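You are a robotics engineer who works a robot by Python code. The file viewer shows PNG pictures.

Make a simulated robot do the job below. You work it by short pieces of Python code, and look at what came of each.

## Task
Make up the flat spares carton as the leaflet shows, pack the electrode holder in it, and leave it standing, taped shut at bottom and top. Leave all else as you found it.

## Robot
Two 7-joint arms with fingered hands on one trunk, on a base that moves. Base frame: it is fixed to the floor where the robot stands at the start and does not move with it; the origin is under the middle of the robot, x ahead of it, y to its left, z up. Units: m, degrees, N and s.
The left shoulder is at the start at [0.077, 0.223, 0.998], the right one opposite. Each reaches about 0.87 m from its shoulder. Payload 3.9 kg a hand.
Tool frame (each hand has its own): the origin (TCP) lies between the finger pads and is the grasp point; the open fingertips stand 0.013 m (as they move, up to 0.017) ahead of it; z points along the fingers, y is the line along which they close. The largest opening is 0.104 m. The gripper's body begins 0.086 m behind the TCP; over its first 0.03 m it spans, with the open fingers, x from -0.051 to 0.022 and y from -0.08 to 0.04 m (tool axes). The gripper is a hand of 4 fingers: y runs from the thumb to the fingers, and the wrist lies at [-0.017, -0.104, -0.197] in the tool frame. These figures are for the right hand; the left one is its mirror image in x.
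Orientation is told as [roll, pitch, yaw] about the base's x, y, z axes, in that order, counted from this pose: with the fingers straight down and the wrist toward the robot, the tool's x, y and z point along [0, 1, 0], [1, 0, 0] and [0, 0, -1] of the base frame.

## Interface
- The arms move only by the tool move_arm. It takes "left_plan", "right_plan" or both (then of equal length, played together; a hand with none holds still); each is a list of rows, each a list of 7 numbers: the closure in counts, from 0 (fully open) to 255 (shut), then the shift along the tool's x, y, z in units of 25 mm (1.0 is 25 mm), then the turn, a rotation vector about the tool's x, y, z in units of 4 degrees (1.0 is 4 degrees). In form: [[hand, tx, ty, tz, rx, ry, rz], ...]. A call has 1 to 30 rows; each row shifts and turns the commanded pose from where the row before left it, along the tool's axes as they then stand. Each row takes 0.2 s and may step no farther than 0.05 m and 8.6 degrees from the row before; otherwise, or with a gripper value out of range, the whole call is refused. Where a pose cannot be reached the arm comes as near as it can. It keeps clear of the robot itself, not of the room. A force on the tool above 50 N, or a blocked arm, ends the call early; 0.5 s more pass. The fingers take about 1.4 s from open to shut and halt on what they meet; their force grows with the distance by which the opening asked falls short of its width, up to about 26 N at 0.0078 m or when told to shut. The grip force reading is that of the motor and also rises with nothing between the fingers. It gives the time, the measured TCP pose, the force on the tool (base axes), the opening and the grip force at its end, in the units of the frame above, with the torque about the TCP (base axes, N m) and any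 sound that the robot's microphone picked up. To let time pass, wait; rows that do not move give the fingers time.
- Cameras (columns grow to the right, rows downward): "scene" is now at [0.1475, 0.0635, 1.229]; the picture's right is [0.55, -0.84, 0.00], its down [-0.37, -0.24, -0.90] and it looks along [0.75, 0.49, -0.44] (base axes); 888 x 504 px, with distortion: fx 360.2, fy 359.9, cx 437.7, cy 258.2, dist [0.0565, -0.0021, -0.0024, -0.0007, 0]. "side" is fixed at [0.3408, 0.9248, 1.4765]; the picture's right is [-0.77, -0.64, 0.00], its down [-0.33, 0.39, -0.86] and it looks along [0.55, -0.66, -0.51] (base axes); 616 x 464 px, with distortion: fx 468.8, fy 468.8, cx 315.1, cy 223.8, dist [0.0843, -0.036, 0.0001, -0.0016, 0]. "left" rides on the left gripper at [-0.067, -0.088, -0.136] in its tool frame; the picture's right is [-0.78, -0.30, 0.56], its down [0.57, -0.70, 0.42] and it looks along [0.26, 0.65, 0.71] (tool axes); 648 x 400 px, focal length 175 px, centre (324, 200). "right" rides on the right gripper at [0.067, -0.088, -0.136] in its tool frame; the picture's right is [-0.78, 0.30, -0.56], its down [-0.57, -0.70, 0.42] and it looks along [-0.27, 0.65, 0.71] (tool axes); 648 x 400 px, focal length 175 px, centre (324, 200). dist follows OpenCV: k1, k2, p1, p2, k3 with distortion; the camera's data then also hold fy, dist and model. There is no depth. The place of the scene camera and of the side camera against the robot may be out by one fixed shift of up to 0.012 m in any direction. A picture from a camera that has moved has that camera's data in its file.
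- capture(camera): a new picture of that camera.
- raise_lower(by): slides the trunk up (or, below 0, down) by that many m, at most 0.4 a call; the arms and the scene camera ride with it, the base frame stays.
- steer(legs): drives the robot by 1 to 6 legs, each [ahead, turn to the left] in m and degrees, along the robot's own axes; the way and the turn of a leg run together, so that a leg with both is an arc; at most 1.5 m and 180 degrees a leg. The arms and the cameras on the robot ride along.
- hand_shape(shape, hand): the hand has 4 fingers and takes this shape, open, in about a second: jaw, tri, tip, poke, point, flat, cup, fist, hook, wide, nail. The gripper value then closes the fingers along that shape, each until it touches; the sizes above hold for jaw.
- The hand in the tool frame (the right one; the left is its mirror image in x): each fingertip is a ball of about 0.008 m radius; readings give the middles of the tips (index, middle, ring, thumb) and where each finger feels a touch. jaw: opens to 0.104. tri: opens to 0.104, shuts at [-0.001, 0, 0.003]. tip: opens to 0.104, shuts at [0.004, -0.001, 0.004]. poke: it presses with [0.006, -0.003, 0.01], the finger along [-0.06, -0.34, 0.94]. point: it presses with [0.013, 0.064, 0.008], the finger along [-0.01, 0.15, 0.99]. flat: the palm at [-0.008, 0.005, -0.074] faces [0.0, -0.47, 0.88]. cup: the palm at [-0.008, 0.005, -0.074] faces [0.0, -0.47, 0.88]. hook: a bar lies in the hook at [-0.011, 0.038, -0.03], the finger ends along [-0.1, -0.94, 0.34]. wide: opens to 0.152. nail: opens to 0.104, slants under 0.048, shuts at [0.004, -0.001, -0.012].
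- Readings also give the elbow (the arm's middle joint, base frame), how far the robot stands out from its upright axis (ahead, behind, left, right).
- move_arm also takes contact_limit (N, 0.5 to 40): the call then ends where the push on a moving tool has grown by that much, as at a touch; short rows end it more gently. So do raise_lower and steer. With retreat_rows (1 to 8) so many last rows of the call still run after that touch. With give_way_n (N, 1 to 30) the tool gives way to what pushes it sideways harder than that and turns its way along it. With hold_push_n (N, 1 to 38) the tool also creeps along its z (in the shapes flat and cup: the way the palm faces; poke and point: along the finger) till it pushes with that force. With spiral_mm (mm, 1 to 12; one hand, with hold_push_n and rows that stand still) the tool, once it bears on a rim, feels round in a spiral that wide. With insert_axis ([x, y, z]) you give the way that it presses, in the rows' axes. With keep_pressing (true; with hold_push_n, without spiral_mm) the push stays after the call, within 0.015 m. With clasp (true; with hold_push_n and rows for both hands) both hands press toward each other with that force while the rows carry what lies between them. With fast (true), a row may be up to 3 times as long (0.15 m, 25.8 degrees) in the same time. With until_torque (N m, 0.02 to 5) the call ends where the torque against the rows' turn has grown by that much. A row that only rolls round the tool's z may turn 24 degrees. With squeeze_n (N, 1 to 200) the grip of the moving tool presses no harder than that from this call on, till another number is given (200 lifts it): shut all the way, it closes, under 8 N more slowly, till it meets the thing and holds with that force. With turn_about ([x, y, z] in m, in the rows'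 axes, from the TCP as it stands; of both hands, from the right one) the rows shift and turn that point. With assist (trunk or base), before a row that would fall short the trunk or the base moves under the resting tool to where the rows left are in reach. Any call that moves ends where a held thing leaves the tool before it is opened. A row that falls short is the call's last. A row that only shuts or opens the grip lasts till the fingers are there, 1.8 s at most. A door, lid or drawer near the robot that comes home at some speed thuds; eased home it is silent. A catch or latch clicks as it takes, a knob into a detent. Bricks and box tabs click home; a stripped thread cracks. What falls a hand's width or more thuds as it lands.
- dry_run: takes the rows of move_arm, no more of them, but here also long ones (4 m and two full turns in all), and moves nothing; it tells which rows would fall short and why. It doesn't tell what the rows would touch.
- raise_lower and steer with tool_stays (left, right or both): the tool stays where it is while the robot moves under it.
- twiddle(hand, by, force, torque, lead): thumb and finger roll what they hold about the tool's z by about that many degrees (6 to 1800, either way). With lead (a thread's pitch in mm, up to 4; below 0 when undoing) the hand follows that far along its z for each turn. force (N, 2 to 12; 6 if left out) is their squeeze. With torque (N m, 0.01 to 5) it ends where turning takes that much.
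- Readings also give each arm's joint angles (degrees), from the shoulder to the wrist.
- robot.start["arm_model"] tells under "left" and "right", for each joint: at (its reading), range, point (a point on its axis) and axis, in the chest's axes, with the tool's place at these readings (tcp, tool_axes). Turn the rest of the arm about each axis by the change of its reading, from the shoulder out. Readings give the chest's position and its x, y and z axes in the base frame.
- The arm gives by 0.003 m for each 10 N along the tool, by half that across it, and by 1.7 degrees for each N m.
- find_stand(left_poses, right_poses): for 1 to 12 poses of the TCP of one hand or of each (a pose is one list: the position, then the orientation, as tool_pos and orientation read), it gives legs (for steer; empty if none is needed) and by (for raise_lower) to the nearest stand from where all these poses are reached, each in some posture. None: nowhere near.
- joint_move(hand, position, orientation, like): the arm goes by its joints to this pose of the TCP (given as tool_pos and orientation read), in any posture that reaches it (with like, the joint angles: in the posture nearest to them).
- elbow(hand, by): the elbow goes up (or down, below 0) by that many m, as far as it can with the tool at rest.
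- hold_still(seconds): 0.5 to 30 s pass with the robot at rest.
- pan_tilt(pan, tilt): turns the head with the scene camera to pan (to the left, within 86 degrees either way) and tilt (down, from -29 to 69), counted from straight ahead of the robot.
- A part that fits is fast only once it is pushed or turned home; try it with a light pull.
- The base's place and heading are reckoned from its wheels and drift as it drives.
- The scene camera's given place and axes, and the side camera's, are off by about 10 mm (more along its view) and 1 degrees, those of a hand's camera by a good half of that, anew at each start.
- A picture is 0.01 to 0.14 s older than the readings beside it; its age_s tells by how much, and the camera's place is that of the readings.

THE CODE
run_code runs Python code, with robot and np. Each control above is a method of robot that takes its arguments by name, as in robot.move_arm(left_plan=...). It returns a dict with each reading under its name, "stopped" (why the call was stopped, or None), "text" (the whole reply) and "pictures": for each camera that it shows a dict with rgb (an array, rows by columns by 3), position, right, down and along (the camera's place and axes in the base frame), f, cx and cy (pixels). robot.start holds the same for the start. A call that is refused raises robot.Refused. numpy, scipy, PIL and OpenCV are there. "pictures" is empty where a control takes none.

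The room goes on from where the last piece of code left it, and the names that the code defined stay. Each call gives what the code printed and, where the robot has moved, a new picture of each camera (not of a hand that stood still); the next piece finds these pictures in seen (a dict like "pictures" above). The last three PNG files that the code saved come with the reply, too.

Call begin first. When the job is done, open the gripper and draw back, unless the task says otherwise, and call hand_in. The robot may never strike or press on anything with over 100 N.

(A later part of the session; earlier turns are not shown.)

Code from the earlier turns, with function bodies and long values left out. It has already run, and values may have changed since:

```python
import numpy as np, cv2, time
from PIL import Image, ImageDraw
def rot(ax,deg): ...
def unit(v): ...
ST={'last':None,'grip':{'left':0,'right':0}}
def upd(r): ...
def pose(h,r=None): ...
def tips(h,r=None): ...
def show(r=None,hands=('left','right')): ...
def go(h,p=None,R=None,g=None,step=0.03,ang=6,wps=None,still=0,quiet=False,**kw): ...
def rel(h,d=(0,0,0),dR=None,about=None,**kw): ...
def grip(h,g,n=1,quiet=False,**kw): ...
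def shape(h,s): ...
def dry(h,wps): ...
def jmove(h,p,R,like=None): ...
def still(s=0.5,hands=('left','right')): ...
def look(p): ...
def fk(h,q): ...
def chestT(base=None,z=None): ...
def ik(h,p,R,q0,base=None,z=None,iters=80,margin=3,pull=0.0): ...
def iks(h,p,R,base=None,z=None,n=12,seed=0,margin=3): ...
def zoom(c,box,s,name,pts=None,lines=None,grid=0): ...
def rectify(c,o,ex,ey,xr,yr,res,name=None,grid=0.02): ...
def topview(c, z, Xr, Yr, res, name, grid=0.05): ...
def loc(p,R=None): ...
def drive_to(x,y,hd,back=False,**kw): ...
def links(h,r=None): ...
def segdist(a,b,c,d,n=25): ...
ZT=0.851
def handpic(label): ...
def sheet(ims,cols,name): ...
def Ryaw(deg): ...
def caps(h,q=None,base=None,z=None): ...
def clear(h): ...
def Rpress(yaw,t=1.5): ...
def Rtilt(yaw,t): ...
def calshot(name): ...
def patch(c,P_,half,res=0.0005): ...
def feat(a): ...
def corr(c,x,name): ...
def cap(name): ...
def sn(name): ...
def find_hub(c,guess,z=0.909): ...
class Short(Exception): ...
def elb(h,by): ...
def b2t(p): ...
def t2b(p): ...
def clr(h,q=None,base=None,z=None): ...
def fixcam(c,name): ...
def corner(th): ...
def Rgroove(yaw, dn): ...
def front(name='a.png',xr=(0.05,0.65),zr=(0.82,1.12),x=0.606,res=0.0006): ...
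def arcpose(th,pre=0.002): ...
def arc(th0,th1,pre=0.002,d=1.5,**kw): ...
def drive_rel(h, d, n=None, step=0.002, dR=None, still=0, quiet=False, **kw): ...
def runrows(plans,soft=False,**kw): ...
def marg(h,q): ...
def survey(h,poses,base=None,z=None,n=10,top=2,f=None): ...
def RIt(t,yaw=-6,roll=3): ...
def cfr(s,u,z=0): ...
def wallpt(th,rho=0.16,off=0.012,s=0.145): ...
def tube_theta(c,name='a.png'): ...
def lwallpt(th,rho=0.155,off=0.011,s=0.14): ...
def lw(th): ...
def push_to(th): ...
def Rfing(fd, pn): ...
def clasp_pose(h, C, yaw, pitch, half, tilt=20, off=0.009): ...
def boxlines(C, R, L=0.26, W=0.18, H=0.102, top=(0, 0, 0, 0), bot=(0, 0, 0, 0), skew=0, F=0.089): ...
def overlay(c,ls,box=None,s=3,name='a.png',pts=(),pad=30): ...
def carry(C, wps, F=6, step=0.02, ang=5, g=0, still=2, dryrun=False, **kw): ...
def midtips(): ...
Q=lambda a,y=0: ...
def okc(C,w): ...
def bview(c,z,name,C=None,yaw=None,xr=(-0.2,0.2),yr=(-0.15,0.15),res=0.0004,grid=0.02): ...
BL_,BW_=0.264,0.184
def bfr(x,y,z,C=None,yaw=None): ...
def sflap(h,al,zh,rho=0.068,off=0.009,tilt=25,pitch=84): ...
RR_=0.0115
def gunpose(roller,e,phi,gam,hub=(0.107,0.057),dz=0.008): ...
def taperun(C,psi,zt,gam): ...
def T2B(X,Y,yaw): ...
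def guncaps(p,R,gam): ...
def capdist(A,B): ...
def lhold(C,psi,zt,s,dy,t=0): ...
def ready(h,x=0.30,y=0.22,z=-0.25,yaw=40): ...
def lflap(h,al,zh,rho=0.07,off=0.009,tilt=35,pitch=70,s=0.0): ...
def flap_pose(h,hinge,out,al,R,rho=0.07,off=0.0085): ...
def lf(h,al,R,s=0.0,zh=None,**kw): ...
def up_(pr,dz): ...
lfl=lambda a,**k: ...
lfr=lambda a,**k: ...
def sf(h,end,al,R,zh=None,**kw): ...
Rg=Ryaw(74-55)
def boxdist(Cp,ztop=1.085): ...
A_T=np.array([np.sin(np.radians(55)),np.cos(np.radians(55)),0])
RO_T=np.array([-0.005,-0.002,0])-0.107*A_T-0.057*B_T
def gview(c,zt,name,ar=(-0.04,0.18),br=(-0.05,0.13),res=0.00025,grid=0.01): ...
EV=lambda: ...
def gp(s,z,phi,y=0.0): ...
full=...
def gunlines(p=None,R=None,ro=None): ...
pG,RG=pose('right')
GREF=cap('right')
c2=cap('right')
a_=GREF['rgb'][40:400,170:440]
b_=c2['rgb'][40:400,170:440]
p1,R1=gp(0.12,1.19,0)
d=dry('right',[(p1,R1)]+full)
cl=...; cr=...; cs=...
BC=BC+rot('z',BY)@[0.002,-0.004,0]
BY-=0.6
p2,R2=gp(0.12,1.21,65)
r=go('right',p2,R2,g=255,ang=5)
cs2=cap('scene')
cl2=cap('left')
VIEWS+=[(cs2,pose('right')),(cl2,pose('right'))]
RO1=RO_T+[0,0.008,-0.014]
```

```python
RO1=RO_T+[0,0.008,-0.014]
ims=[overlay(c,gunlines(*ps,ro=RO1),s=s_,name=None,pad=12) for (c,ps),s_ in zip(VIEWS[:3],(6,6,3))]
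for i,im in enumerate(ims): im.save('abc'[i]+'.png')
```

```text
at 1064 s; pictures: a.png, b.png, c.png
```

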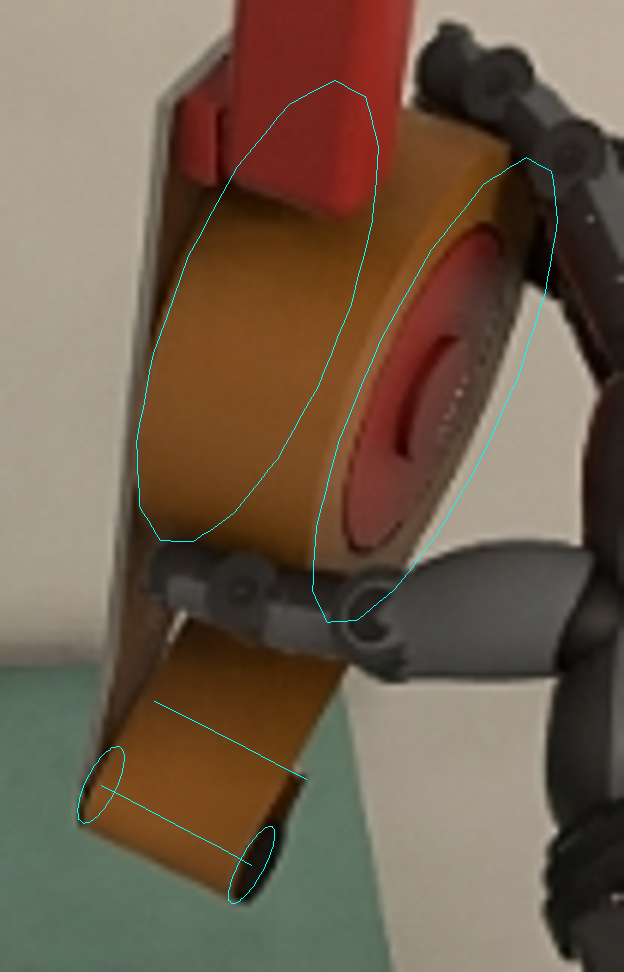

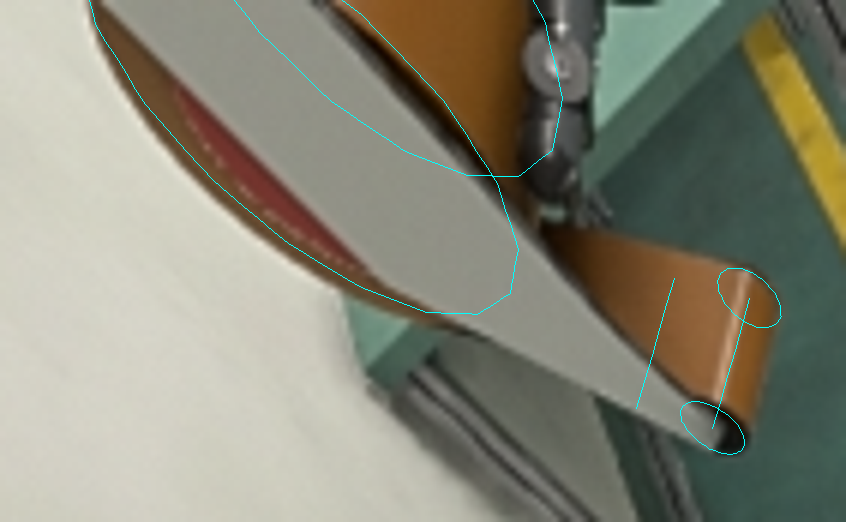

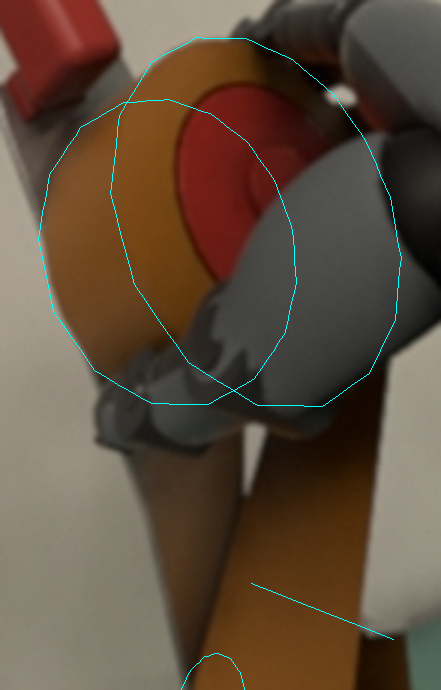

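```python
zg=unit(np.array([0,-0.045,1.])); ag=unit(A_T-zg*(A_T@zg)); RTG=np.column_stack([ag,np.cross(zg,ag),zg]); ROG=RO_T+[0,0.008,-0.007]
def gp(s,z,phi,y=0.0):
    e=EV(); up=np.array([0,0,1.]); f=np.radians(phi)
    Rw=np.column_stack([up*np.cos(f)-e*np.sin(f),e*np.cos(f)+up*np.sin(f),np.cross(up,e)])
    R=Rw@RTG.T; return bfr(s,y,z)-R@ROG,R
def gstate():
    p,R=pose('right'); ro=p+R@ROG; Rw=R@RTG; Rb_=rot('z',BY); v=Rb_.T@(ro-[BC[0],BC[1],0]); a=Rb_.T@Rw[:,0]
    return dict(s=round(v[0],4),y=round(v[1],4),z=round(v[2],4),phi=round(float(np.degrees(np.arctan2(-a[0],a[2]))),1))
def gforce(mean=True):
    r=ST['last']; f=np.array(r['right_mean force'] if mean and 'right_mean force' in r else r['right_wrist_force'])+[0,0,4.25]
    return (rot('z',BY).T@f).round(1)
def gunlines(p=None,R=None):
    if p is None: p,R=pose('right')
    T=lambda a,b,z:p+R@(ROG+RTG@[a,b,z]); ls=[]; th=np.linspace(0,2*np.pi,17)
    for z in (-0.025,0.025):
        for (a0,b0,r_) in ((0,0,0.0115),(0.107,0.057,0.0535)):
            P_=[T(a0+r_*np.cos(t),b0+r_*np.sin(t),z) for t in th]; ls+=list(zip(P_[:-1],P_[1:]))
    ls.append((T(0.012,0.025,-0.025),T(0.012,0.025,0.025))); return ls
ZTOP=1.0445
w=[gp(0.16,1.19,20),gp(0.20,1.12,-25),gp(0.19,ZTOP-0.062,-30)]
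print(dry('right',w)); r=go('right',wps=w,g=255); print(gstate(),clr('right'),boxdist(caps('right')))
shape('left','jaw')
RH1=Ryaw(BY-45)
wl=[(bfr(-0.02,0.05,1.22),RH1),(bfr(-0.02,0.0,1.10),RH1)]
print(dry('left',wl+[(bfr(-0.02,0,1.055),RH1)]))
```

```text
every row is in reach
right fingertips at the last pose, as now bent (base frame): [[0.869, -0.601, 1.07], [0.874, -0.598, 1.046], [0.87, -0.597, 1.022], [0.833, -0.487, 1.048]]
R p[ 0.8512 -0.5393  1.0512] z[0.94 0.33 0.01] y[ 0.33 -0.94  0.09] F[-0.5  0.1 -3.2] T[ 0.03 -0.01 -0.03] gap 0.099 gf 26.0 q[ 22   8 -27  48  26  30  80]
  t 1068.5 stopped: None ['right_touch: [[0.0123, 0.0563, -0.0253], [-0.011, 0.0587, 0.0028], [-0.0324, 0.0539, -0.0258], [0.0009, -0.0445, -0.0312]]', "right joints allow a turn about the tool's z of: [130.0, -10.0]"]
{'s': np.float64(0.1924), 'y': np.float64(0.0023), 'z': np.float64(0.9827), 'phi': -30.1} ('fore', 0.476, 0.303, 'wrist', 0.131) (0.011, 'wrist')
every row is in reach
left fingertips at the last pose, as now bent (base frame): [[0.695, -0.307, 1.053], [0.716, -0.316, 1.051], [0.737, -0.327, 1.056], [0.741, -0.202, 1.051]]
at 1069 s; pictures: scene, right, left, side
```

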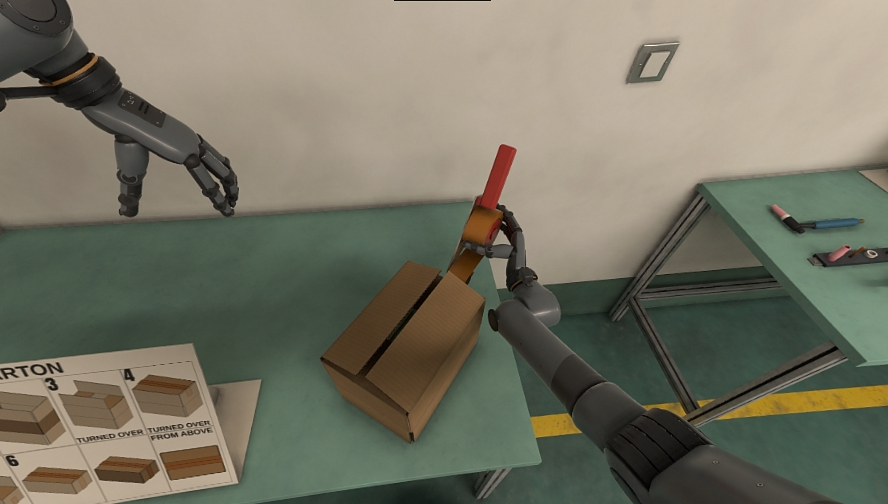

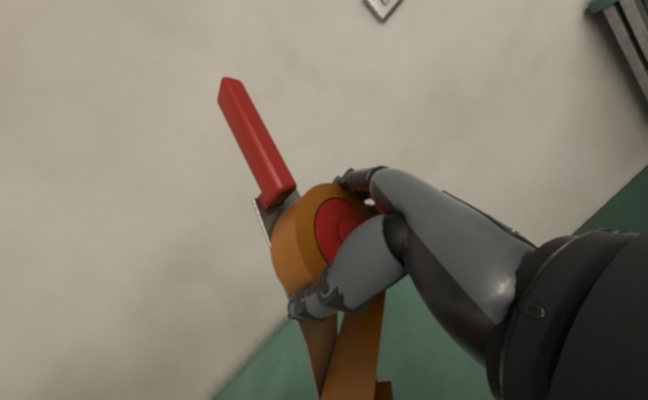

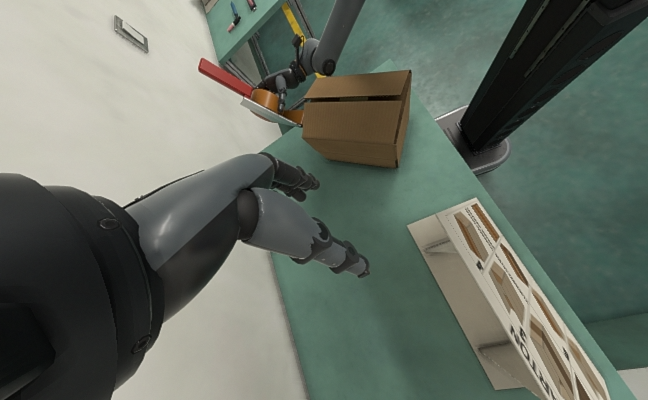

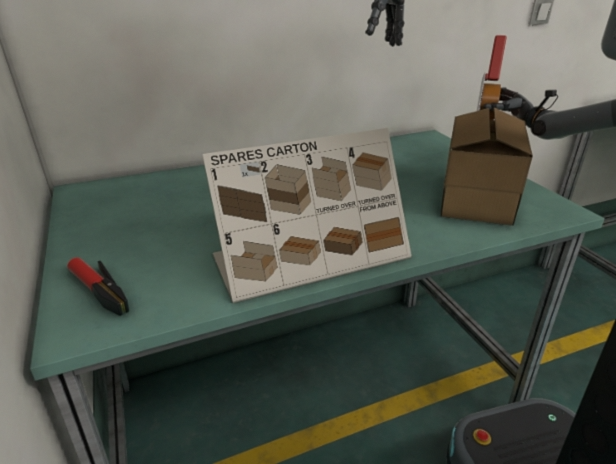

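```python
def tobox(X): return (rot('z',BY).T@(np.array(X)-[BC[0],BC[1],0])).round(3)
def run_pts(zt,f0=-30,f1=70,fc=25):
    h=BL_/2+0.002
    return [(h+RR_,zt-0.062,f0),(h+RR_,zt-0.03,f0),(h+RR_,zt,f0+15),(h,zt+RR_,0),(0.08,zt+RR_,15),(0,zt+RR_,25),(-h,zt+RR_,45),(-h-RR_,zt,60),(-h-RR_,zt-0.062,f1),(-h-RR_-0.01,zt-0.062,fc)]
def checkrun(q,pts,zt,base=None,z=None):
    for s,z_,ph in pts:
        q,e_,_=ik('right',*gp(s,z_,ph),q,base,z); C=caps('right',q,base,z)
        print((round(s,3),round(z_,3),ph),q.round().astype(int),'err %.3f'%e_,boxdist(C,zt),'fe',tobox(C['fore'][1]),'wr',tobox(C['wrist'][1]),'el',tobox(C['elbow'][0]))
q=np.array(ST['last']['right_joint angles']); checkrun(q,run_pts(ZTOP),ZTOP)
print()
for m,q_,_ in iks('right',*gp(*run_pts(ZTOP)[0]),n=14):
    C=caps('right',q_); print(round(m),q_.round(),boxdist(C,ZTOP),tobox(C['fore'][1]),tobox(C['elbow'][0]))
```

```text
(0.146, 0.982, -30) [ 12   5 -24  60  24  25  74] err 0.000 (0.014, 'hand') fe [ 0.084 -0.152  1.037] wr [ 0.131 -0.189  1.025] el [-0.091 -0.403  1.19 ]
(0.146, 1.014, -30) [  8   5 -22  70  22  18  73] err 0.000 (0.017, 'hand') fe [ 0.084 -0.152  1.071] wr [ 0.131 -0.189  1.057] el [-0.105 -0.413  1.185]
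(0.146, 1.044, -15) [  5   5 -22  77  16  23  66] err 0.000 (0.029, 'hand') fe [ 0.071 -0.154  1.09 ] wr [ 0.121 -0.189  1.081] el [-0.118 -0.424  1.182]
(0.134, 1.056, 0) [  2   6 -25  80  10  32  58] err 0.000 (0.033, 'wrist') fe [ 0.049 -0.156  1.089] wr [ 0.1   -0.189  1.085] el [-0.13  -0.433  1.179]
(0.08, 1.056, 15) [ -5   4 -30  84   1  41  47] err 0.000 (0.03, 'fore') fe [-0.014 -0.16   1.075] wr [ 0.04  -0.189  1.075] el [-0.168 -0.449  1.177]
(0, 1.056, 25) [-15   2 -37  89  -7  48  37] err 0.000 (0.03, 'hand') fe [-0.1   -0.166  1.068] wr [-0.043 -0.189  1.068] el [-0.22  -0.465  1.181]
(-0.134, 1.056, 45) [-27   1 -51  87 -21  60  15] err 0.000 (0.033, 'hand') fe [-0.239 -0.179  1.051] wr [-0.178 -0.189  1.053] el [-0.282 -0.484  1.2  ]
(-0.146, 1.044, 60) [-24   1 -52  80 -27  66   4] err 0.000 (0.034, 'hand') fe [-0.248 -0.187  1.022] wr [-0.188 -0.189  1.03 ] el [-0.27  -0.481  1.195]
(-0.146, 0.982, 70) [-16  -2 -51  59 -27  77  -9] err 0.000 (0.031, 'hand') fe [-0.245 -0.195  0.952] wr [-0.184 -0.189  0.961] el [-0.241 -0.446  1.185]
(-0.156, 0.982, 25) [-26  -5 -47  73 -10  65  24] err 0.000 (0.003, 'palm') fe [-0.257 -0.174  1.007] wr [-0.198 -0.189  0.995] el [-0.287 -0.454  1.199]

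45 [ 19.  22. -47.  68.  72.  32.  50.] (0.014, 'hand') [ 0.092 -0.159  1.061] [-0.025 -0.442  1.214]
44 [ 19.  21. -46.  68.  70.  31.  50.] (0.014, 'hand') [ 0.091 -0.159  1.061] [-0.029 -0.441  1.212]
42 [ 17.  19. -43.  67.  65.  30.  52.] (0.014, 'hand') [ 0.09  -0.158  1.059] [-0.038 -0.439  1.207]
42 [  28.   26.  -54.   46. -122.  -41. -100.] (0.014, 'hand') [ 0.178 -0.228  1.018] [ 0.014 -0.43   1.239]
42 [  28.   26.  -54.   46. -122.  -41. -100.] (0.014, 'hand') [ 0.178 -0.228  1.018] [ 0.013 -0.43   1.239]
41 [  28.   26.  -53.   46. -123.  -40. -100.] (0.014, 'hand') [ 0.178 -0.228  1.018] [ 0.013 -0.43   1.238]
39 [ 15.  16. -38.  66.  57.  28.  56.] (0.014, 'hand') [ 0.089 -0.157  1.056] [-0.052 -0.433  1.201]
39 [  27.   25.  -51.   46. -125.  -40.  -99.] (0.014, 'hand') [ 0.178 -0.228  1.019] [ 0.009 -0.431  1.236]
29 [ 12.   6. -25.  60.  24.  25.  74.] (0.014, 'hand') [ 0.084 -0.152  1.038] [-0.091 -0.403  1.19 ]
28 [ 12.   5. -24.  60.  24.  25.  74.] (0.014, 'hand') [ 0.084 -0.152  1.037] [-0.091 -0.403  1.19 ]
24 [ 11.   1. -18.  57.   9.  26.  82.] (0.013, 'fore') [ 0.083 -0.15   1.029] [-0.103 -0.388  1.189]
5 [ 17. -18.  23.  46. -53.  39. 109.] (0.014, 'hand') [ 0.088 -0.152  1.001] [-0.131 -0.316  1.207]
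5 [ 70. -18. 142.  62.  30. -77. -61.] (0.014, 'hand') [ 0.17  -0.223  1.058] [-0.032 -0.21   1.334]
4 [ 15. -19.  31.  68.  95. -38. -37.] (0.014, 'hand') [ 0.155 -0.213  1.076] [-0.143 -0.32   1.203]
at 1069 s; pictures: none, as the robot has not moved
```

```python
r=go('left',wps=wl,g=0); print(clr('left'),capdist(caps('left'),caps('right')))
r=go('left',bfr(-0.02,0,1.060),RH1,g=0,step=0.004,contact_limit=16,still=2)
print(tips('left'))
look(bfr(0.08,0,1.05)); cs=cap('scene'); bview(cs,ZTOP,'a.png',xr=(-0.18,0.22))
```

```text
L p[ 0.7297 -0.256   1.1001] z[ 0. -0. -1.] y[-0.39 -0.92  0.  ] F[-0.6 -0.1  0.8] T[-0.01 -0.02  0.03] gap 0.1028 gf 0.1 q[ 28  55 -51 124  65 -55 -18]
  t 1073.0 stopped: None ['right_touch: [[0.0117, 0.0553, -0.0262], [-0.0113, 0.0592, 0.0032], [-0.0319, 0.0537, -0.0252], [0.001, -0.0438, -0.0315]]', "left joints allow a turn about the tool's z of: [190.0, -140.0]"]
('elbow', 0.156, 0.492, 'palm', 0.296) (0.151, 'palm', 'fore')
L p[ 0.7304 -0.255   1.0609] z[ 0. -0. -1.] y[-0.39 -0.92  0.  ] F[-1.1  0.5  4.8] T[-0.04 -0.03  0.07] gap 0.1035 gf 0.0 q[ 26  53 -54 119  63 -52 -21]
  t 1076.1 stopped: None ['left_mean force: [-0.59, 0.5, 5.73]', 'left_touch: [-, [0.0161, 0.0626, 0.0134], -, [-0.0018, -0.0596, 0.008]]', 'right_mean force: [-0.21, -0.15, -3.89]', 'right_touch: [[0.0117, 0.0562, -0.0263], [-0.0104, 0.0588, 0.003], [-0.0324, 0.0533, -0.0255], [0.0007, -0.0442, -0.0305]]', "left joints allow a turn about the tool's z of: [190.0, -150.0]"]
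[[ 0.6967 -0.3045  1.0578]
 [ 0.7177 -0.3134  1.0569]
 [ 0.7395 -0.3239  1.0609]
 [ 0.7527 -0.1993  1.0606]]
at 1077 s; pictures: scene, left, side, a.png
```

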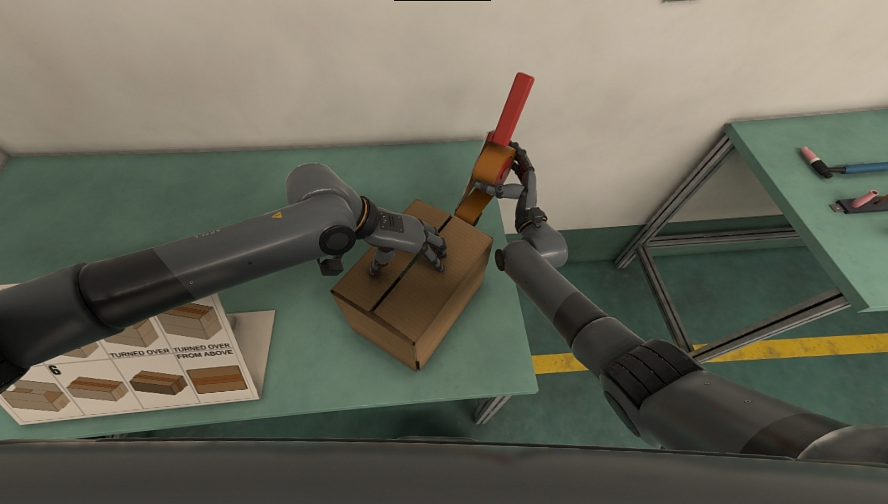

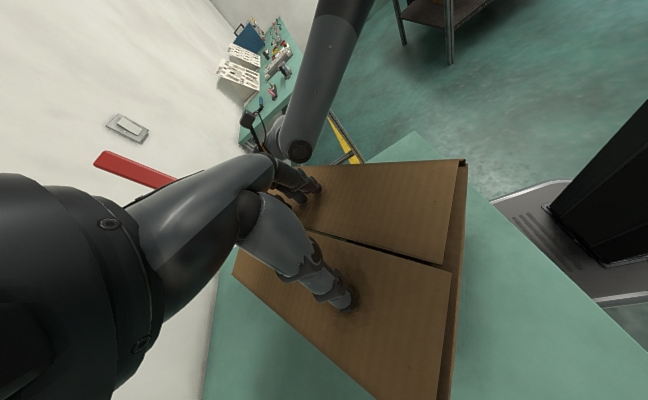

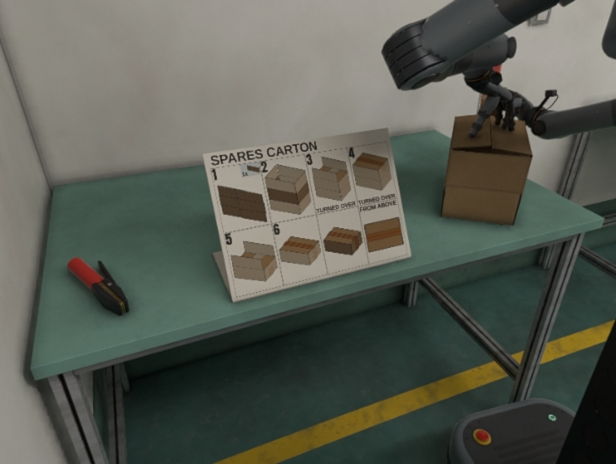

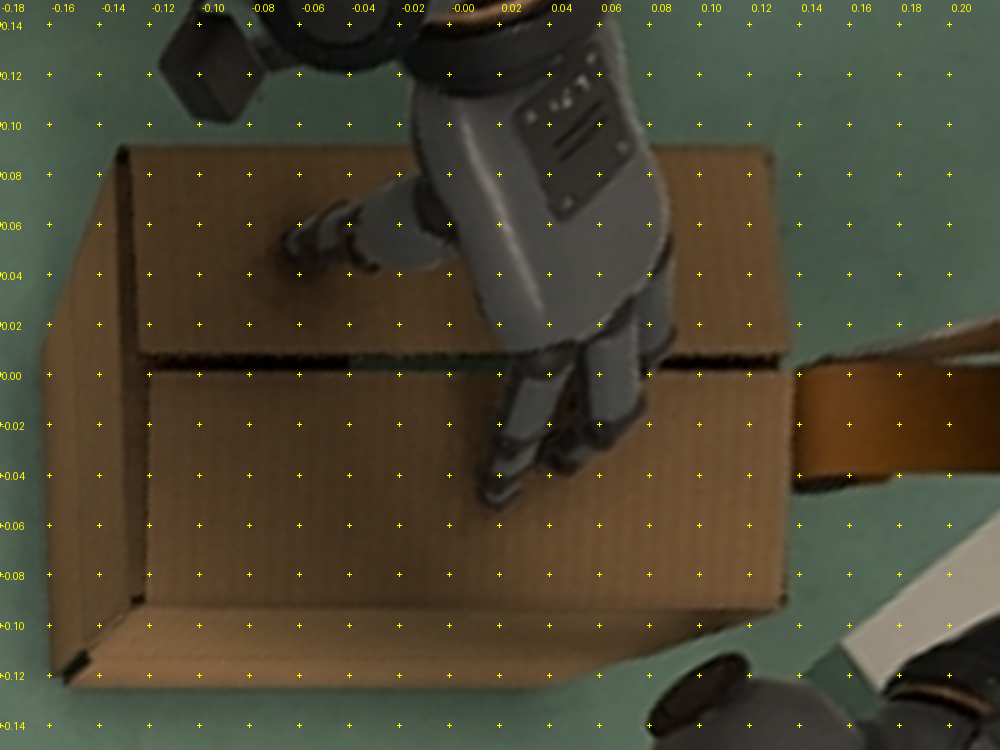

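```python
RH1=Rtilt(BY-45,-2.5)
r=go('left',bfr(-0.02,0,1.058),RH1,g=0,step=0.002)
r=upd(robot.move_arm(left_plan=[[0]*7]*8,hold_push_n=15,keep_pressing=True)); show(r,('left',)); print(tips('left'))
cs=cap('scene'); bview(cs,ZTOP,'a.png',xr=(-0.18,0.22)); zoom(cap('left'),(220,130,480,400),4,'b.png')
```

```text
L p[ 0.7304 -0.2538  1.0591] z[-0.01 -0.04 -1.  ] y[-0.39 -0.92  0.04] F[-1.   0.6  5.1] T[ 0.01 -0.03 -0.02] gap 0.1021 gf 0.0 q[ 25  53 -53 119  65 -49 -23]
  t 1078.1 stopped: None ['left_touch: [-, [0.0158, 0.0626, 0.0121], -, [-0.0005, -0.0604, 0.0081]]', 'right_touch: [[0.0121, 0.0557, -0.0265], [-0.0115, 0.0595, 0.0027], [-0.0322, 0.0542, -0.0253], [0.0003, -0.0436, -0.0318]]', "left joints allow a turn about the tool's z of: [190.0, -140.0]"]
L p[ 0.7279 -0.256   1.0516] z[-0.01 -0.05 -1.  ] y[-0.39 -0.92  0.05] F[ 0.1  1.4 15.2] T[-0.23 -0.04  0.07] gap 0.0986 gf 0.1 q[ 24  53 -54 118  64 -48 -24]
  t 1080.2 stopped: None ['left_mean force: [-0.32, -0.11, 10.34]', 'left_still pressing with: 15', 'left_touch: [-, [0.0089, 0.0628, 0.0117], -, [-0.0005, -0.0646, 0.0045]]', 'right_mean force: [0.0, 0.07, -4.32]', 'right_touch: [[0.0121, 0.0559, -0.0259], [-0.0119, 0.0589, 0.0034], [-0.0315, 0.0534, -0.0251], [0.0015, -0.0434, -0.0318]]', "left joints allow a turn about the tool's z of: [190.0, -140.0]"]
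[[ 0.6942 -0.3056  1.0513]
 [ 0.7144 -0.3155  1.0522]
 [ 0.7371 -0.3248  1.0547]
 [ 0.7525 -0.197   1.0503]]
at 1080 s; pictures: scene, left, side, a.png, b.png
```

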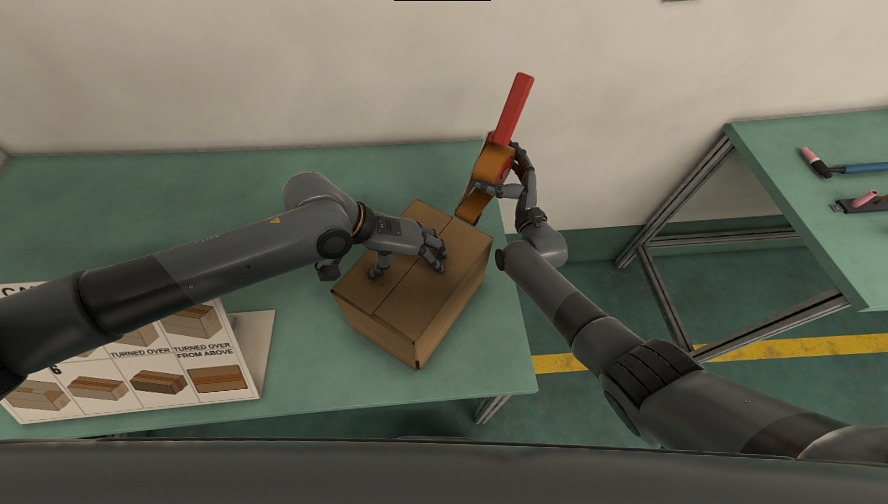

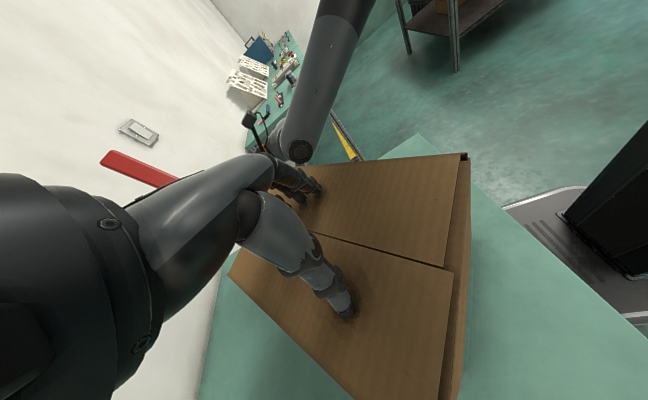

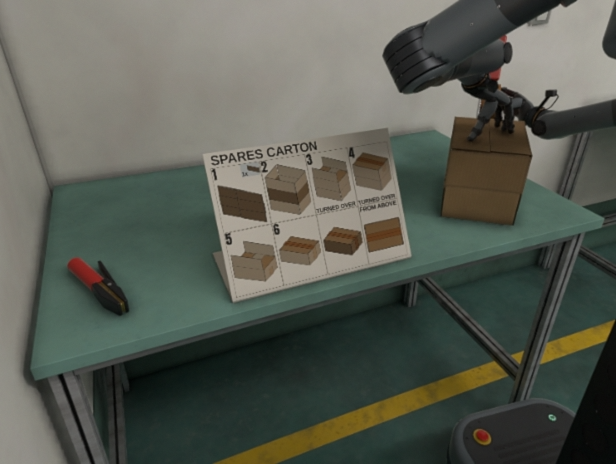

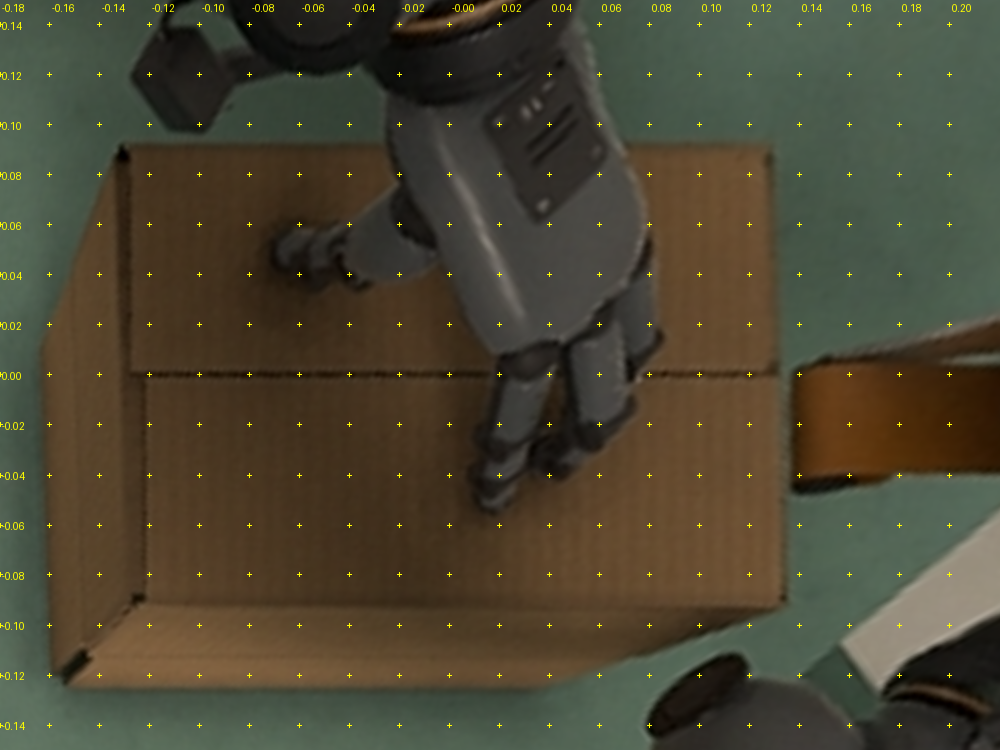

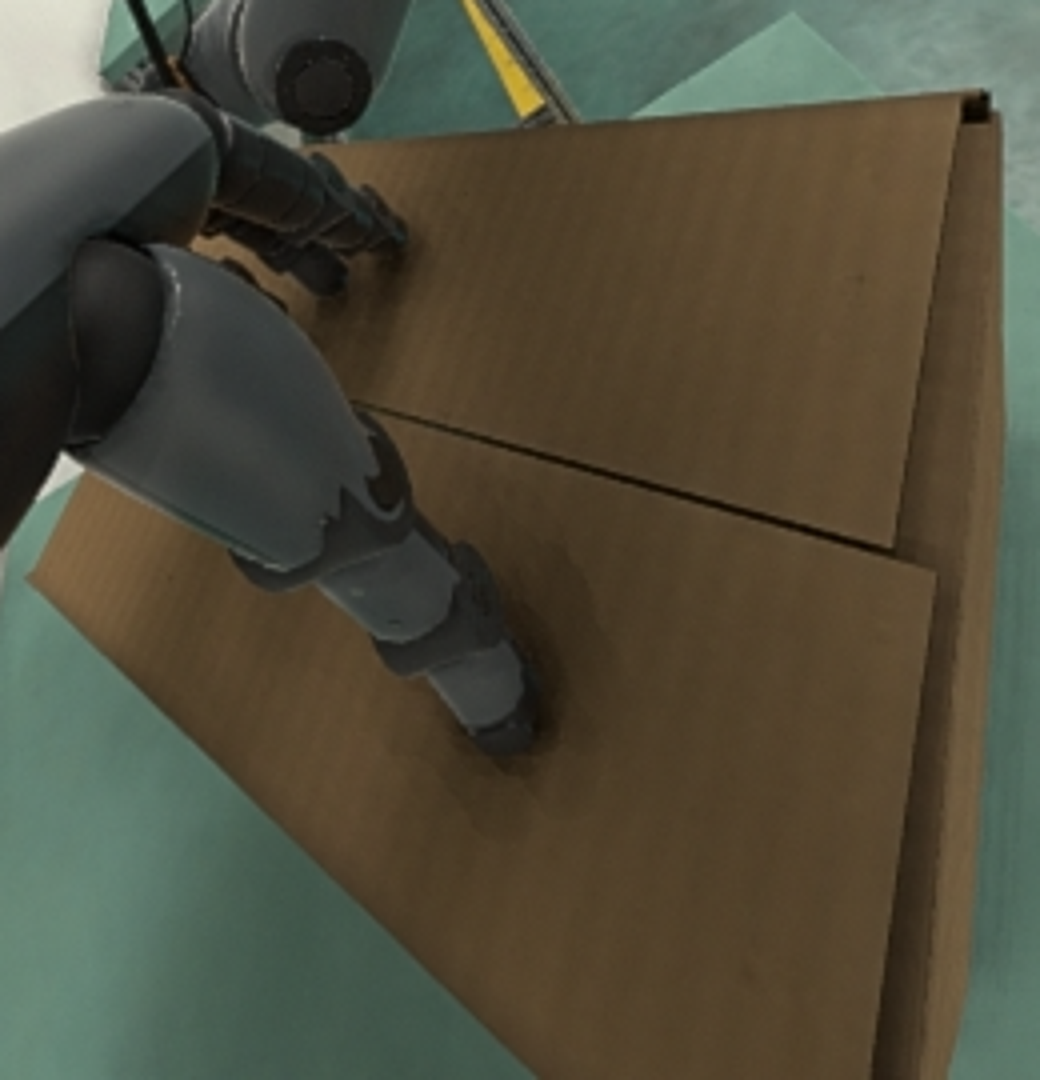

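```python
ZTOP=1.043
r=go('right',*gp(0.16,ZTOP-0.063,-30),g=255,step=0.01); print(gstate())
r=go('right',*gp(0.138,ZTOP-0.063,-30),g=255,step=0.002,contact_limit=5); print(gstate())
r=still(0.8); print(gstate(),gforce(),r['text'][-300:])
cs=cap('scene'); overlay(cs,gunlines(),s=6,name='a.png',pad=35)
```

```text
R p[ 0.8372 -0.5112  1.0459] z[0.94 0.34 0.01] y[ 0.34 -0.94  0.09] F[-0.4  0.4 -4. ] T[ 0.05 -0.02  0.01] gap 0.0989 gf 26.1 q[ 17   6 -26  52  25  29  77]
  t 1082.3 stopped: None ['left_still pressing with: 15', 'left_touch: [-, [0.0094, 0.0628, 0.0131], -, [0.0007, -0.0637, 0.0048]]', 'right_touch: [[0.0117, 0.0561, -0.0263], [-0.0106, 0.0593, 0.0032], [-0.0326, 0.0544, -0.0253], [0.0008, -0.0443, -0.0297]]', "right joints allow a turn about the tool's z of: [140.0, -20.0]"]
{'s': np.float64(0.1615), 'y': np.float64(-0.0008), 'z': np.float64(0.9767), 'phi': -29.7}
R p[ 0.8318 -0.4996  1.0488] z[0.94 0.34 0.  ] y[ 0.34 -0.94  0.09] F[ 1.2 -2.3 -4.2] T[-0.13 -0.06  0.02] gap 0.0986 gf 26.2 q[ 14   6 -25  57  24  26  75]
  t 1084.7 stopped: stopped in row 10 (right hand): the force on the tool changed by as much as was asked; the commanded pose now lies on the row's line, as far along as the tool got ['left_still pressing with: 15', 'left_touch: [-, [0.0093, 0.0634, 0.0119], -, [0.0006, -0.0642, 0.0057]]', 'right_touch: [[0.0125, 0.0557, -0.026], [-0.011, 0.0587, 0.0039], [-0.0318, 0.0541, -0.0248], [0.0008, -0.0439, -0.0312]]', "right joints allow a turn about the tool's z of: [150.0, -20.0]", "stopped in row 10 (right hand): the force on the tool changed by as much as was asked; the commanded pose now lies on the row's line, as far along as the tool got"]
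{'s': np.float64(0.1486), 'y': np.float64(-0.0019), 'z': np.float64(0.9798), 'phi': -29.8}
L p[ 0.7294 -0.2565  1.0518] z[-0.02 -0.05 -1.  ] y[-0.39 -0.92  0.06] F[-2.5  1.7 15.1] T[-0.29  0.09  0.02] gap 0.0993 gf 0.1 q[ 24  53 -54 118  65 -48 -25]
R p[ 0.8317 -0.4986  1.047 ] z[0.94 0.34 0.  ] y[ 0.34 -0.94  0.09] F[ 2.1 -3.5 -3.5] T[-0.2  -0.09  0.07] gap 0.0986 gf 25.2 q[ 14   6 -25  57  24  27  75]
  t 1085.5 stopped: None ['left_mean force: [-1.78, 1.56, 14.94]', 'left_still pressing with: 15', 'left_touch: [-, [0.0085, 0.0628, 0.012], -, [-0.0007, -0.0646, 0.0049]]', 'right_mean force: [1.15, -2.93, -3.76]', 'right_touch: [[0.0118, 0.0558, -0.0263], [-0.0111, 0.0592, 0.0037], [-0.032, 0.0543, -0.0249], [0.0012, -0.0439, -0.031]]']
{'s': np.float64(0.1477), 'y': np.float64(-0.0016), 'z': np.float64(0.978), 'phi': -29.8} [ 3.1 -0.   0.5] 1.1905]
trunk travel left (down, up): [-0.921, 0.019]
robot x, y, heading: [0.3322, -0.0577, -34.3]
stands out: [0.728, 0.235, 0.502, 0.308]
chest position: [0.3302, -0.0558, 1.4683]
chest axes: [[0.8239, -0.5667, 0.0007], [0.5667, 0.8239, 0.0004], [-0.0008, 0.0001, 1.0]]
head pan, tilt: [0.9, 58.6]
at 1086 s; pictures: scene, right, side, a.png
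```

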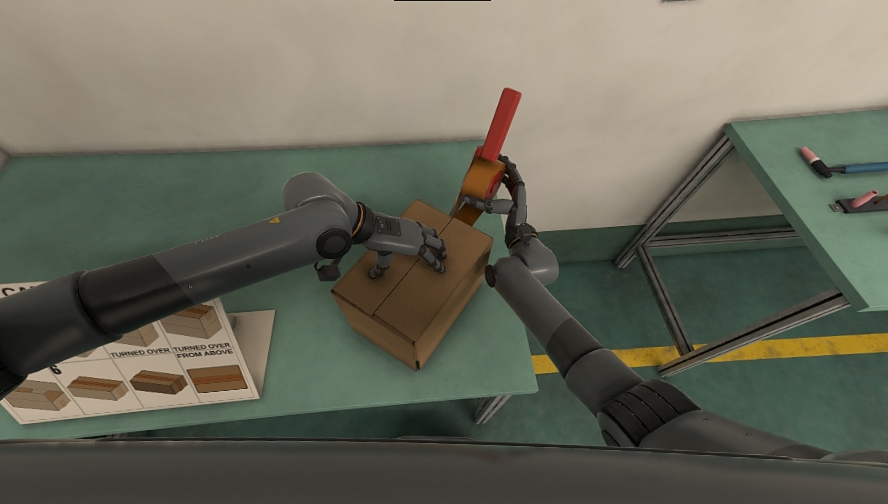

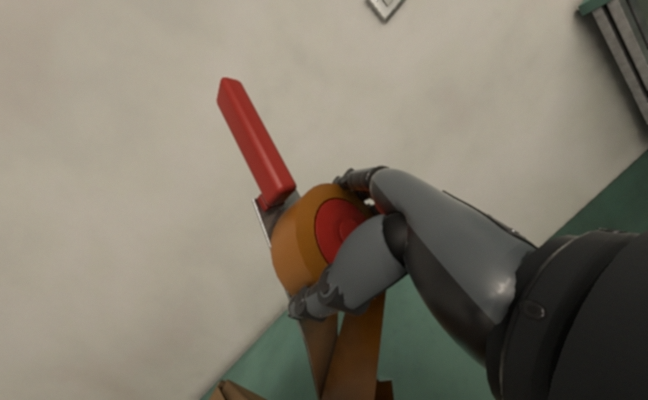

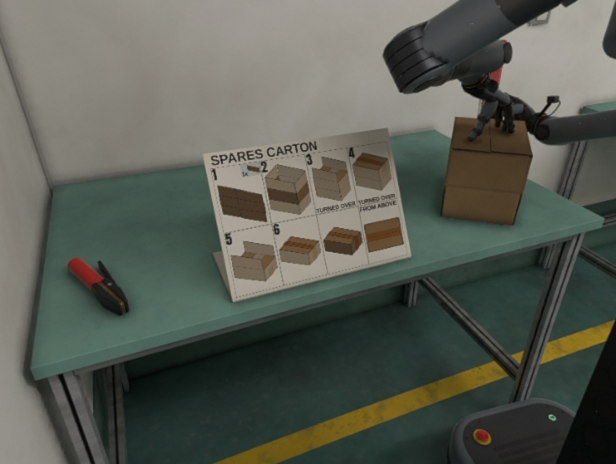

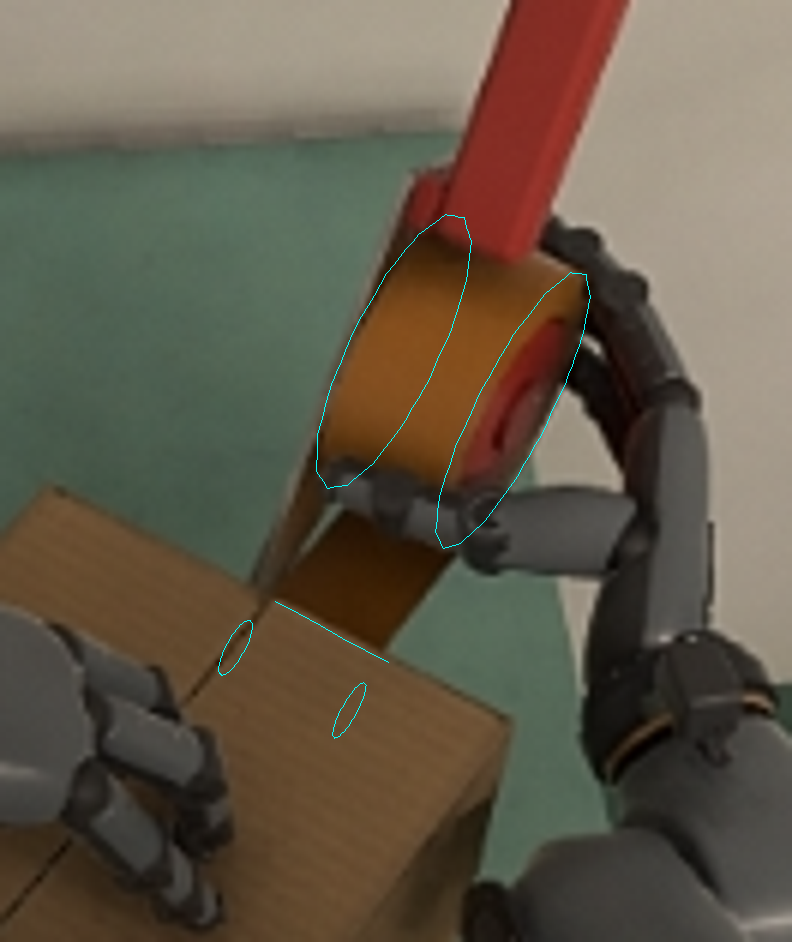

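```python
def gstep(ds=0,dz=0,dphi=0,dy=0,n=None,still=2,step=0.004,ang=3,quiet=False,**kw):
    p,R=pose('right'); d=rot('z',BY)@np.array([ds,dy,dz]); ax=-np.cross([0,0,1.],EV())
    n=n or int(max(1,np.ceil(np.linalg.norm(d)/step),np.ceil(abs(dphi)/ang))); rows=[]
    for i in range(n):
        Ri=rot(ax,dphi*i/n)@R; rows.append([255]+[float(x) for x in Ri.T@d/n/0.025]+[float(x) for x in Ri.T@ax*dphi/n/4])
    rows+=[[255,0,0,0,0,0,0]]*still
    r=upd(robot.move_arm(right_plan=rows,turn_about=[float(x) for x in ROG],**kw))
    g=gstate(); T=np.array(r['right_torque'])@np.cross([0,0,1.],EV())
    snd=[l for l in r['text'].split('\n') if 'sound' in l or 'heard' in l]
    if not quiet: print('t %.1f s %.4f y %.4f z %.4f phi %.1f'%(r['time_s'],g['s'],g['y'],g['z'],g['phi']),'F',gforce(),'T %.2f'%T,'L',(rot('z',BY).T@np.array(r.get('left_mean force',r['left_wrist_force']))).round(1),snd,r['stopped'] or '')
    return r
r=gstep(ds=-0.002,dy=0.001)
for i in range(3):
    f=gforce(); r=gstep(ds=float(np.clip(-(6-f[0])*0.0005,-0.002,0.002)),dz=0.008)
cs=cap('scene'); overlay(cs,gunlines(),s=6,name='a.png',pad=35)
```

```text
t 1086.6 s 0.1477 y 0.0002 z 0.9776 phi -29.7 F [5.  0.1 0.5] T -0.33 L [-3.  -0.3 15.6] [] 
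t 1088.1 s 0.1467 y 0.0008 z 0.9853 phi -29.2 F [ 5.9  0.3 -0.2] T -0.48 L [-3.4 -0.4 15.5] [] 
t 1089.6 s 0.1477 y 0.0000 z 0.9942 phi -29.4 F [ 5.   0.2 -0.1] T -0.40 L [-3.4 -0.7 15.7] ['heard: rip'] 
t 1091.1 s 0.1483 y 0.0008 z 1.0026 phi -29.6 F [ 4.   0.4 -0.1] T -0.27 L [-2.7 -1.  15. ] []
at 1091 s; pictures: scene, right, side, a.png
```

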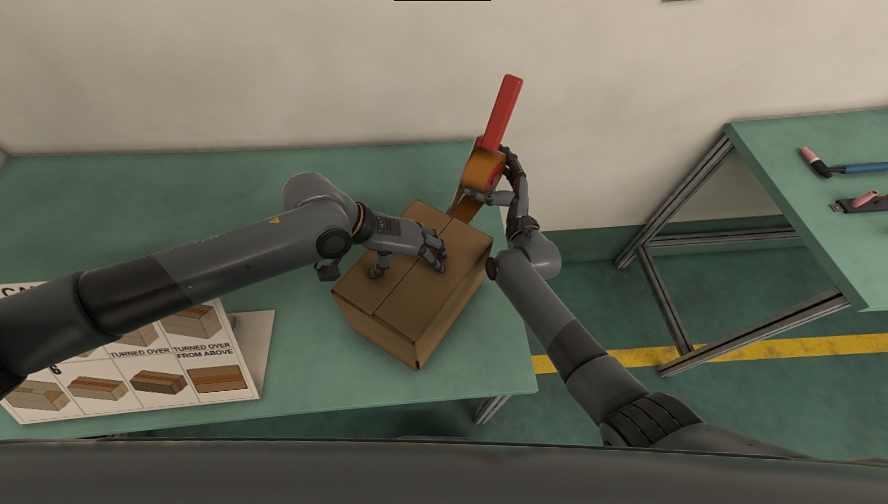

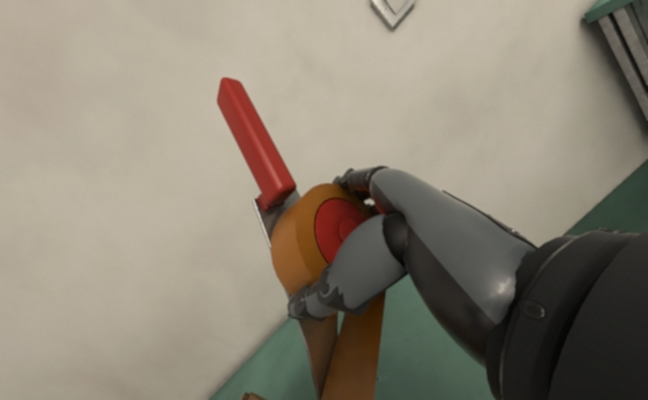

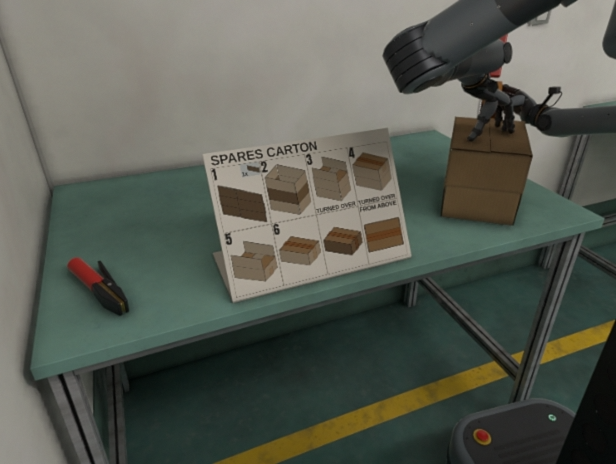

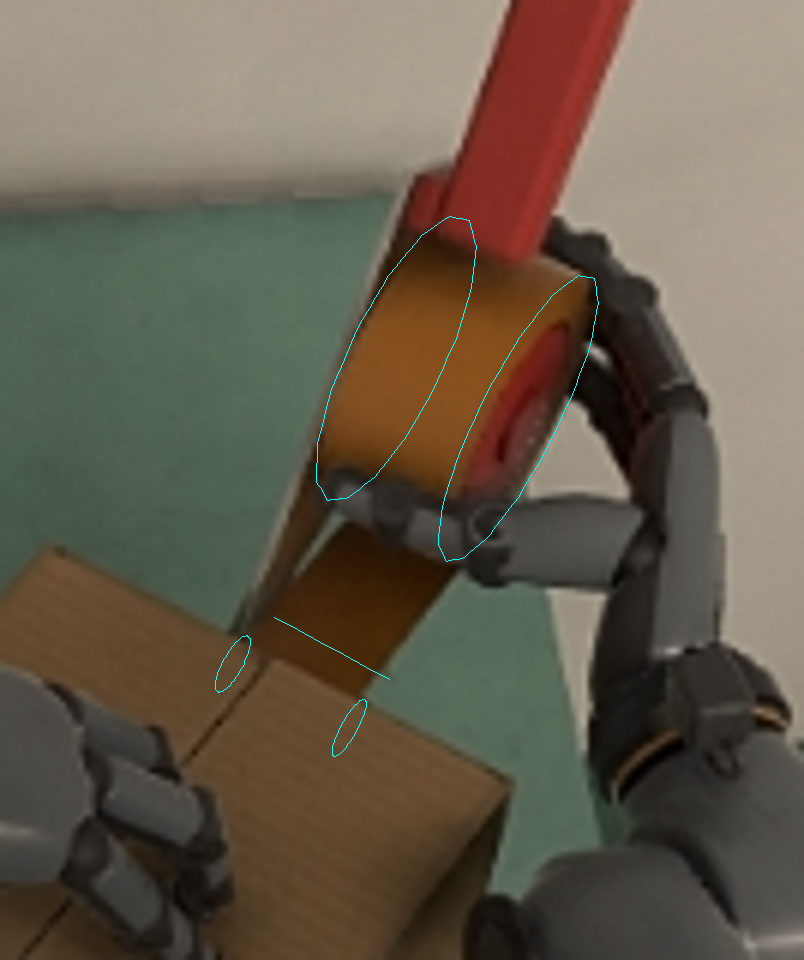

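```python
def follow(nsteps,ds,F0,dphi=0,nrange=(-180,180),stop=None,k=0.0005,n0=None):
    # roll along the surface; the normal's angle (0 = +s, 90 = up, 180 = -s) comes from the force, clipped to nrange
    for i in range(nsteps):
        f=gforce(); F=np.hypot(f[0],f[2]); an=np.degrees(np.arctan2(f[2],f[0]))
        if an<-90: an+=360
        if F<1.2 and n0 is not None: an=n0
        an=np.radians(np.clip(an,*nrange)); n=np.array([np.cos(an),np.sin(an)]); t=np.array([-n[1],n[0]]); n0=np.degrees(an)
        d=t*ds-n*np.clip((F0-f[[0,2]]@n)*k,-0.003,0.0025)
        gstep(ds=d[0],dz=d[1],dphi=dphi,dy=float(np.clip(-0.3*gstate()['y'],-0.0005,0.0005)))
        if stop and stop(gstate()): break
follow(4,0.008,5.5,dphi=1.5,nrange=(0,0),stop=lambda g:g['z']>1.031)
follow(12,0.0035,5.5,dphi=2.5,nrange=(0,90),stop=lambda g:g['s']<0.126,n0=0)
cs=cap('scene'); overlay(cs,gunlines(),s=6,name='a.png',pad=35)
```

```text
t 1092.6 s 0.1474 y 0.0008 z 1.0102 phi -27.7 F [ 5.4  0.3 -0.7] T -0.43 L [-3.1 -0.7 15.9] ['heard: rip'] 
t 1094.1 s 0.1481 y -0.0014 z 1.0186 phi -26.2 F [ 5.   0.7 -0.2] T -0.39 L [-3.8 -0.1 15.2] [] 
t 1095.6 s 0.1477 y -0.0009 z 1.0254 phi -24.8 F [ 4.4 -0.1  0.1] T -0.37 L [-3.3 -0.5 13.7] [] 
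t 1097.1 s 0.1462 y 0.0008 z 1.0335 phi -23.5 F [ 5.2  0.1 -0.2] T -0.45 L [-2.4 -0.1 14.7] ['heard: rip'] 
t 1098.2 s 0.1462 y -0.0001 z 1.0379 phi -20.7 F [ 5.6  0.5 -0.2] T -0.49 L [-2.8 -0.  14.6] [] 
t 1099.3 s 0.1458 y 0.0002 z 1.0432 phi -18.3 F [5.5 0.4 0.2] T -0.45 L [-2.6 -0.  14.9] [] 
t 1100.4 s 0.1453 y -0.0000 z 1.0472 phi -16.3 F [ 2.7 -0.   2.7] T -0.02 L [-2.   0.3 14.2] ['heard: rip'] 
t 1101.5 s 0.1419 y 0.0009 z 1.0491 phi -13.9 F [ 4.1 -0.1  3. ] T -0.18 L [-1.5  0.  13.7] [] 
t 1102.6 s 0.1408 y 0.0009 z 1.0514 phi -11.1 F [ 5.2 -0.1  2.8] T -0.31 L [-2.8  0.1 15.5] [] 
t 1103.7 s 0.1387 y 0.0007 z 1.0536 phi -9.0 F [2.7 0.3 3.4] T -0.00 L [-1.5  0.  13.8] [] 
t 1104.8 s 0.1326 y -0.0004 z 1.0565 phi -7.0 F [0.3 0.  1.5] T 0.05 L [-0.8  0.3 14.1] [] 
t 1106.1 s 0.1279 y -0.0003 z 1.0563 phi -4.4 F [0.4 0.1 4. ] T 0.20 L [-0.4 -0.2 13.7] [] 
t 1107.2 s 0.1257 y -0.0000 z 1.0558 phi -1.9 F [0.7 0.2 6.5] T 0.27 L [-1.  -0.1 15.6] []
at 1107 s; pictures: scene, right, side, a.png
```

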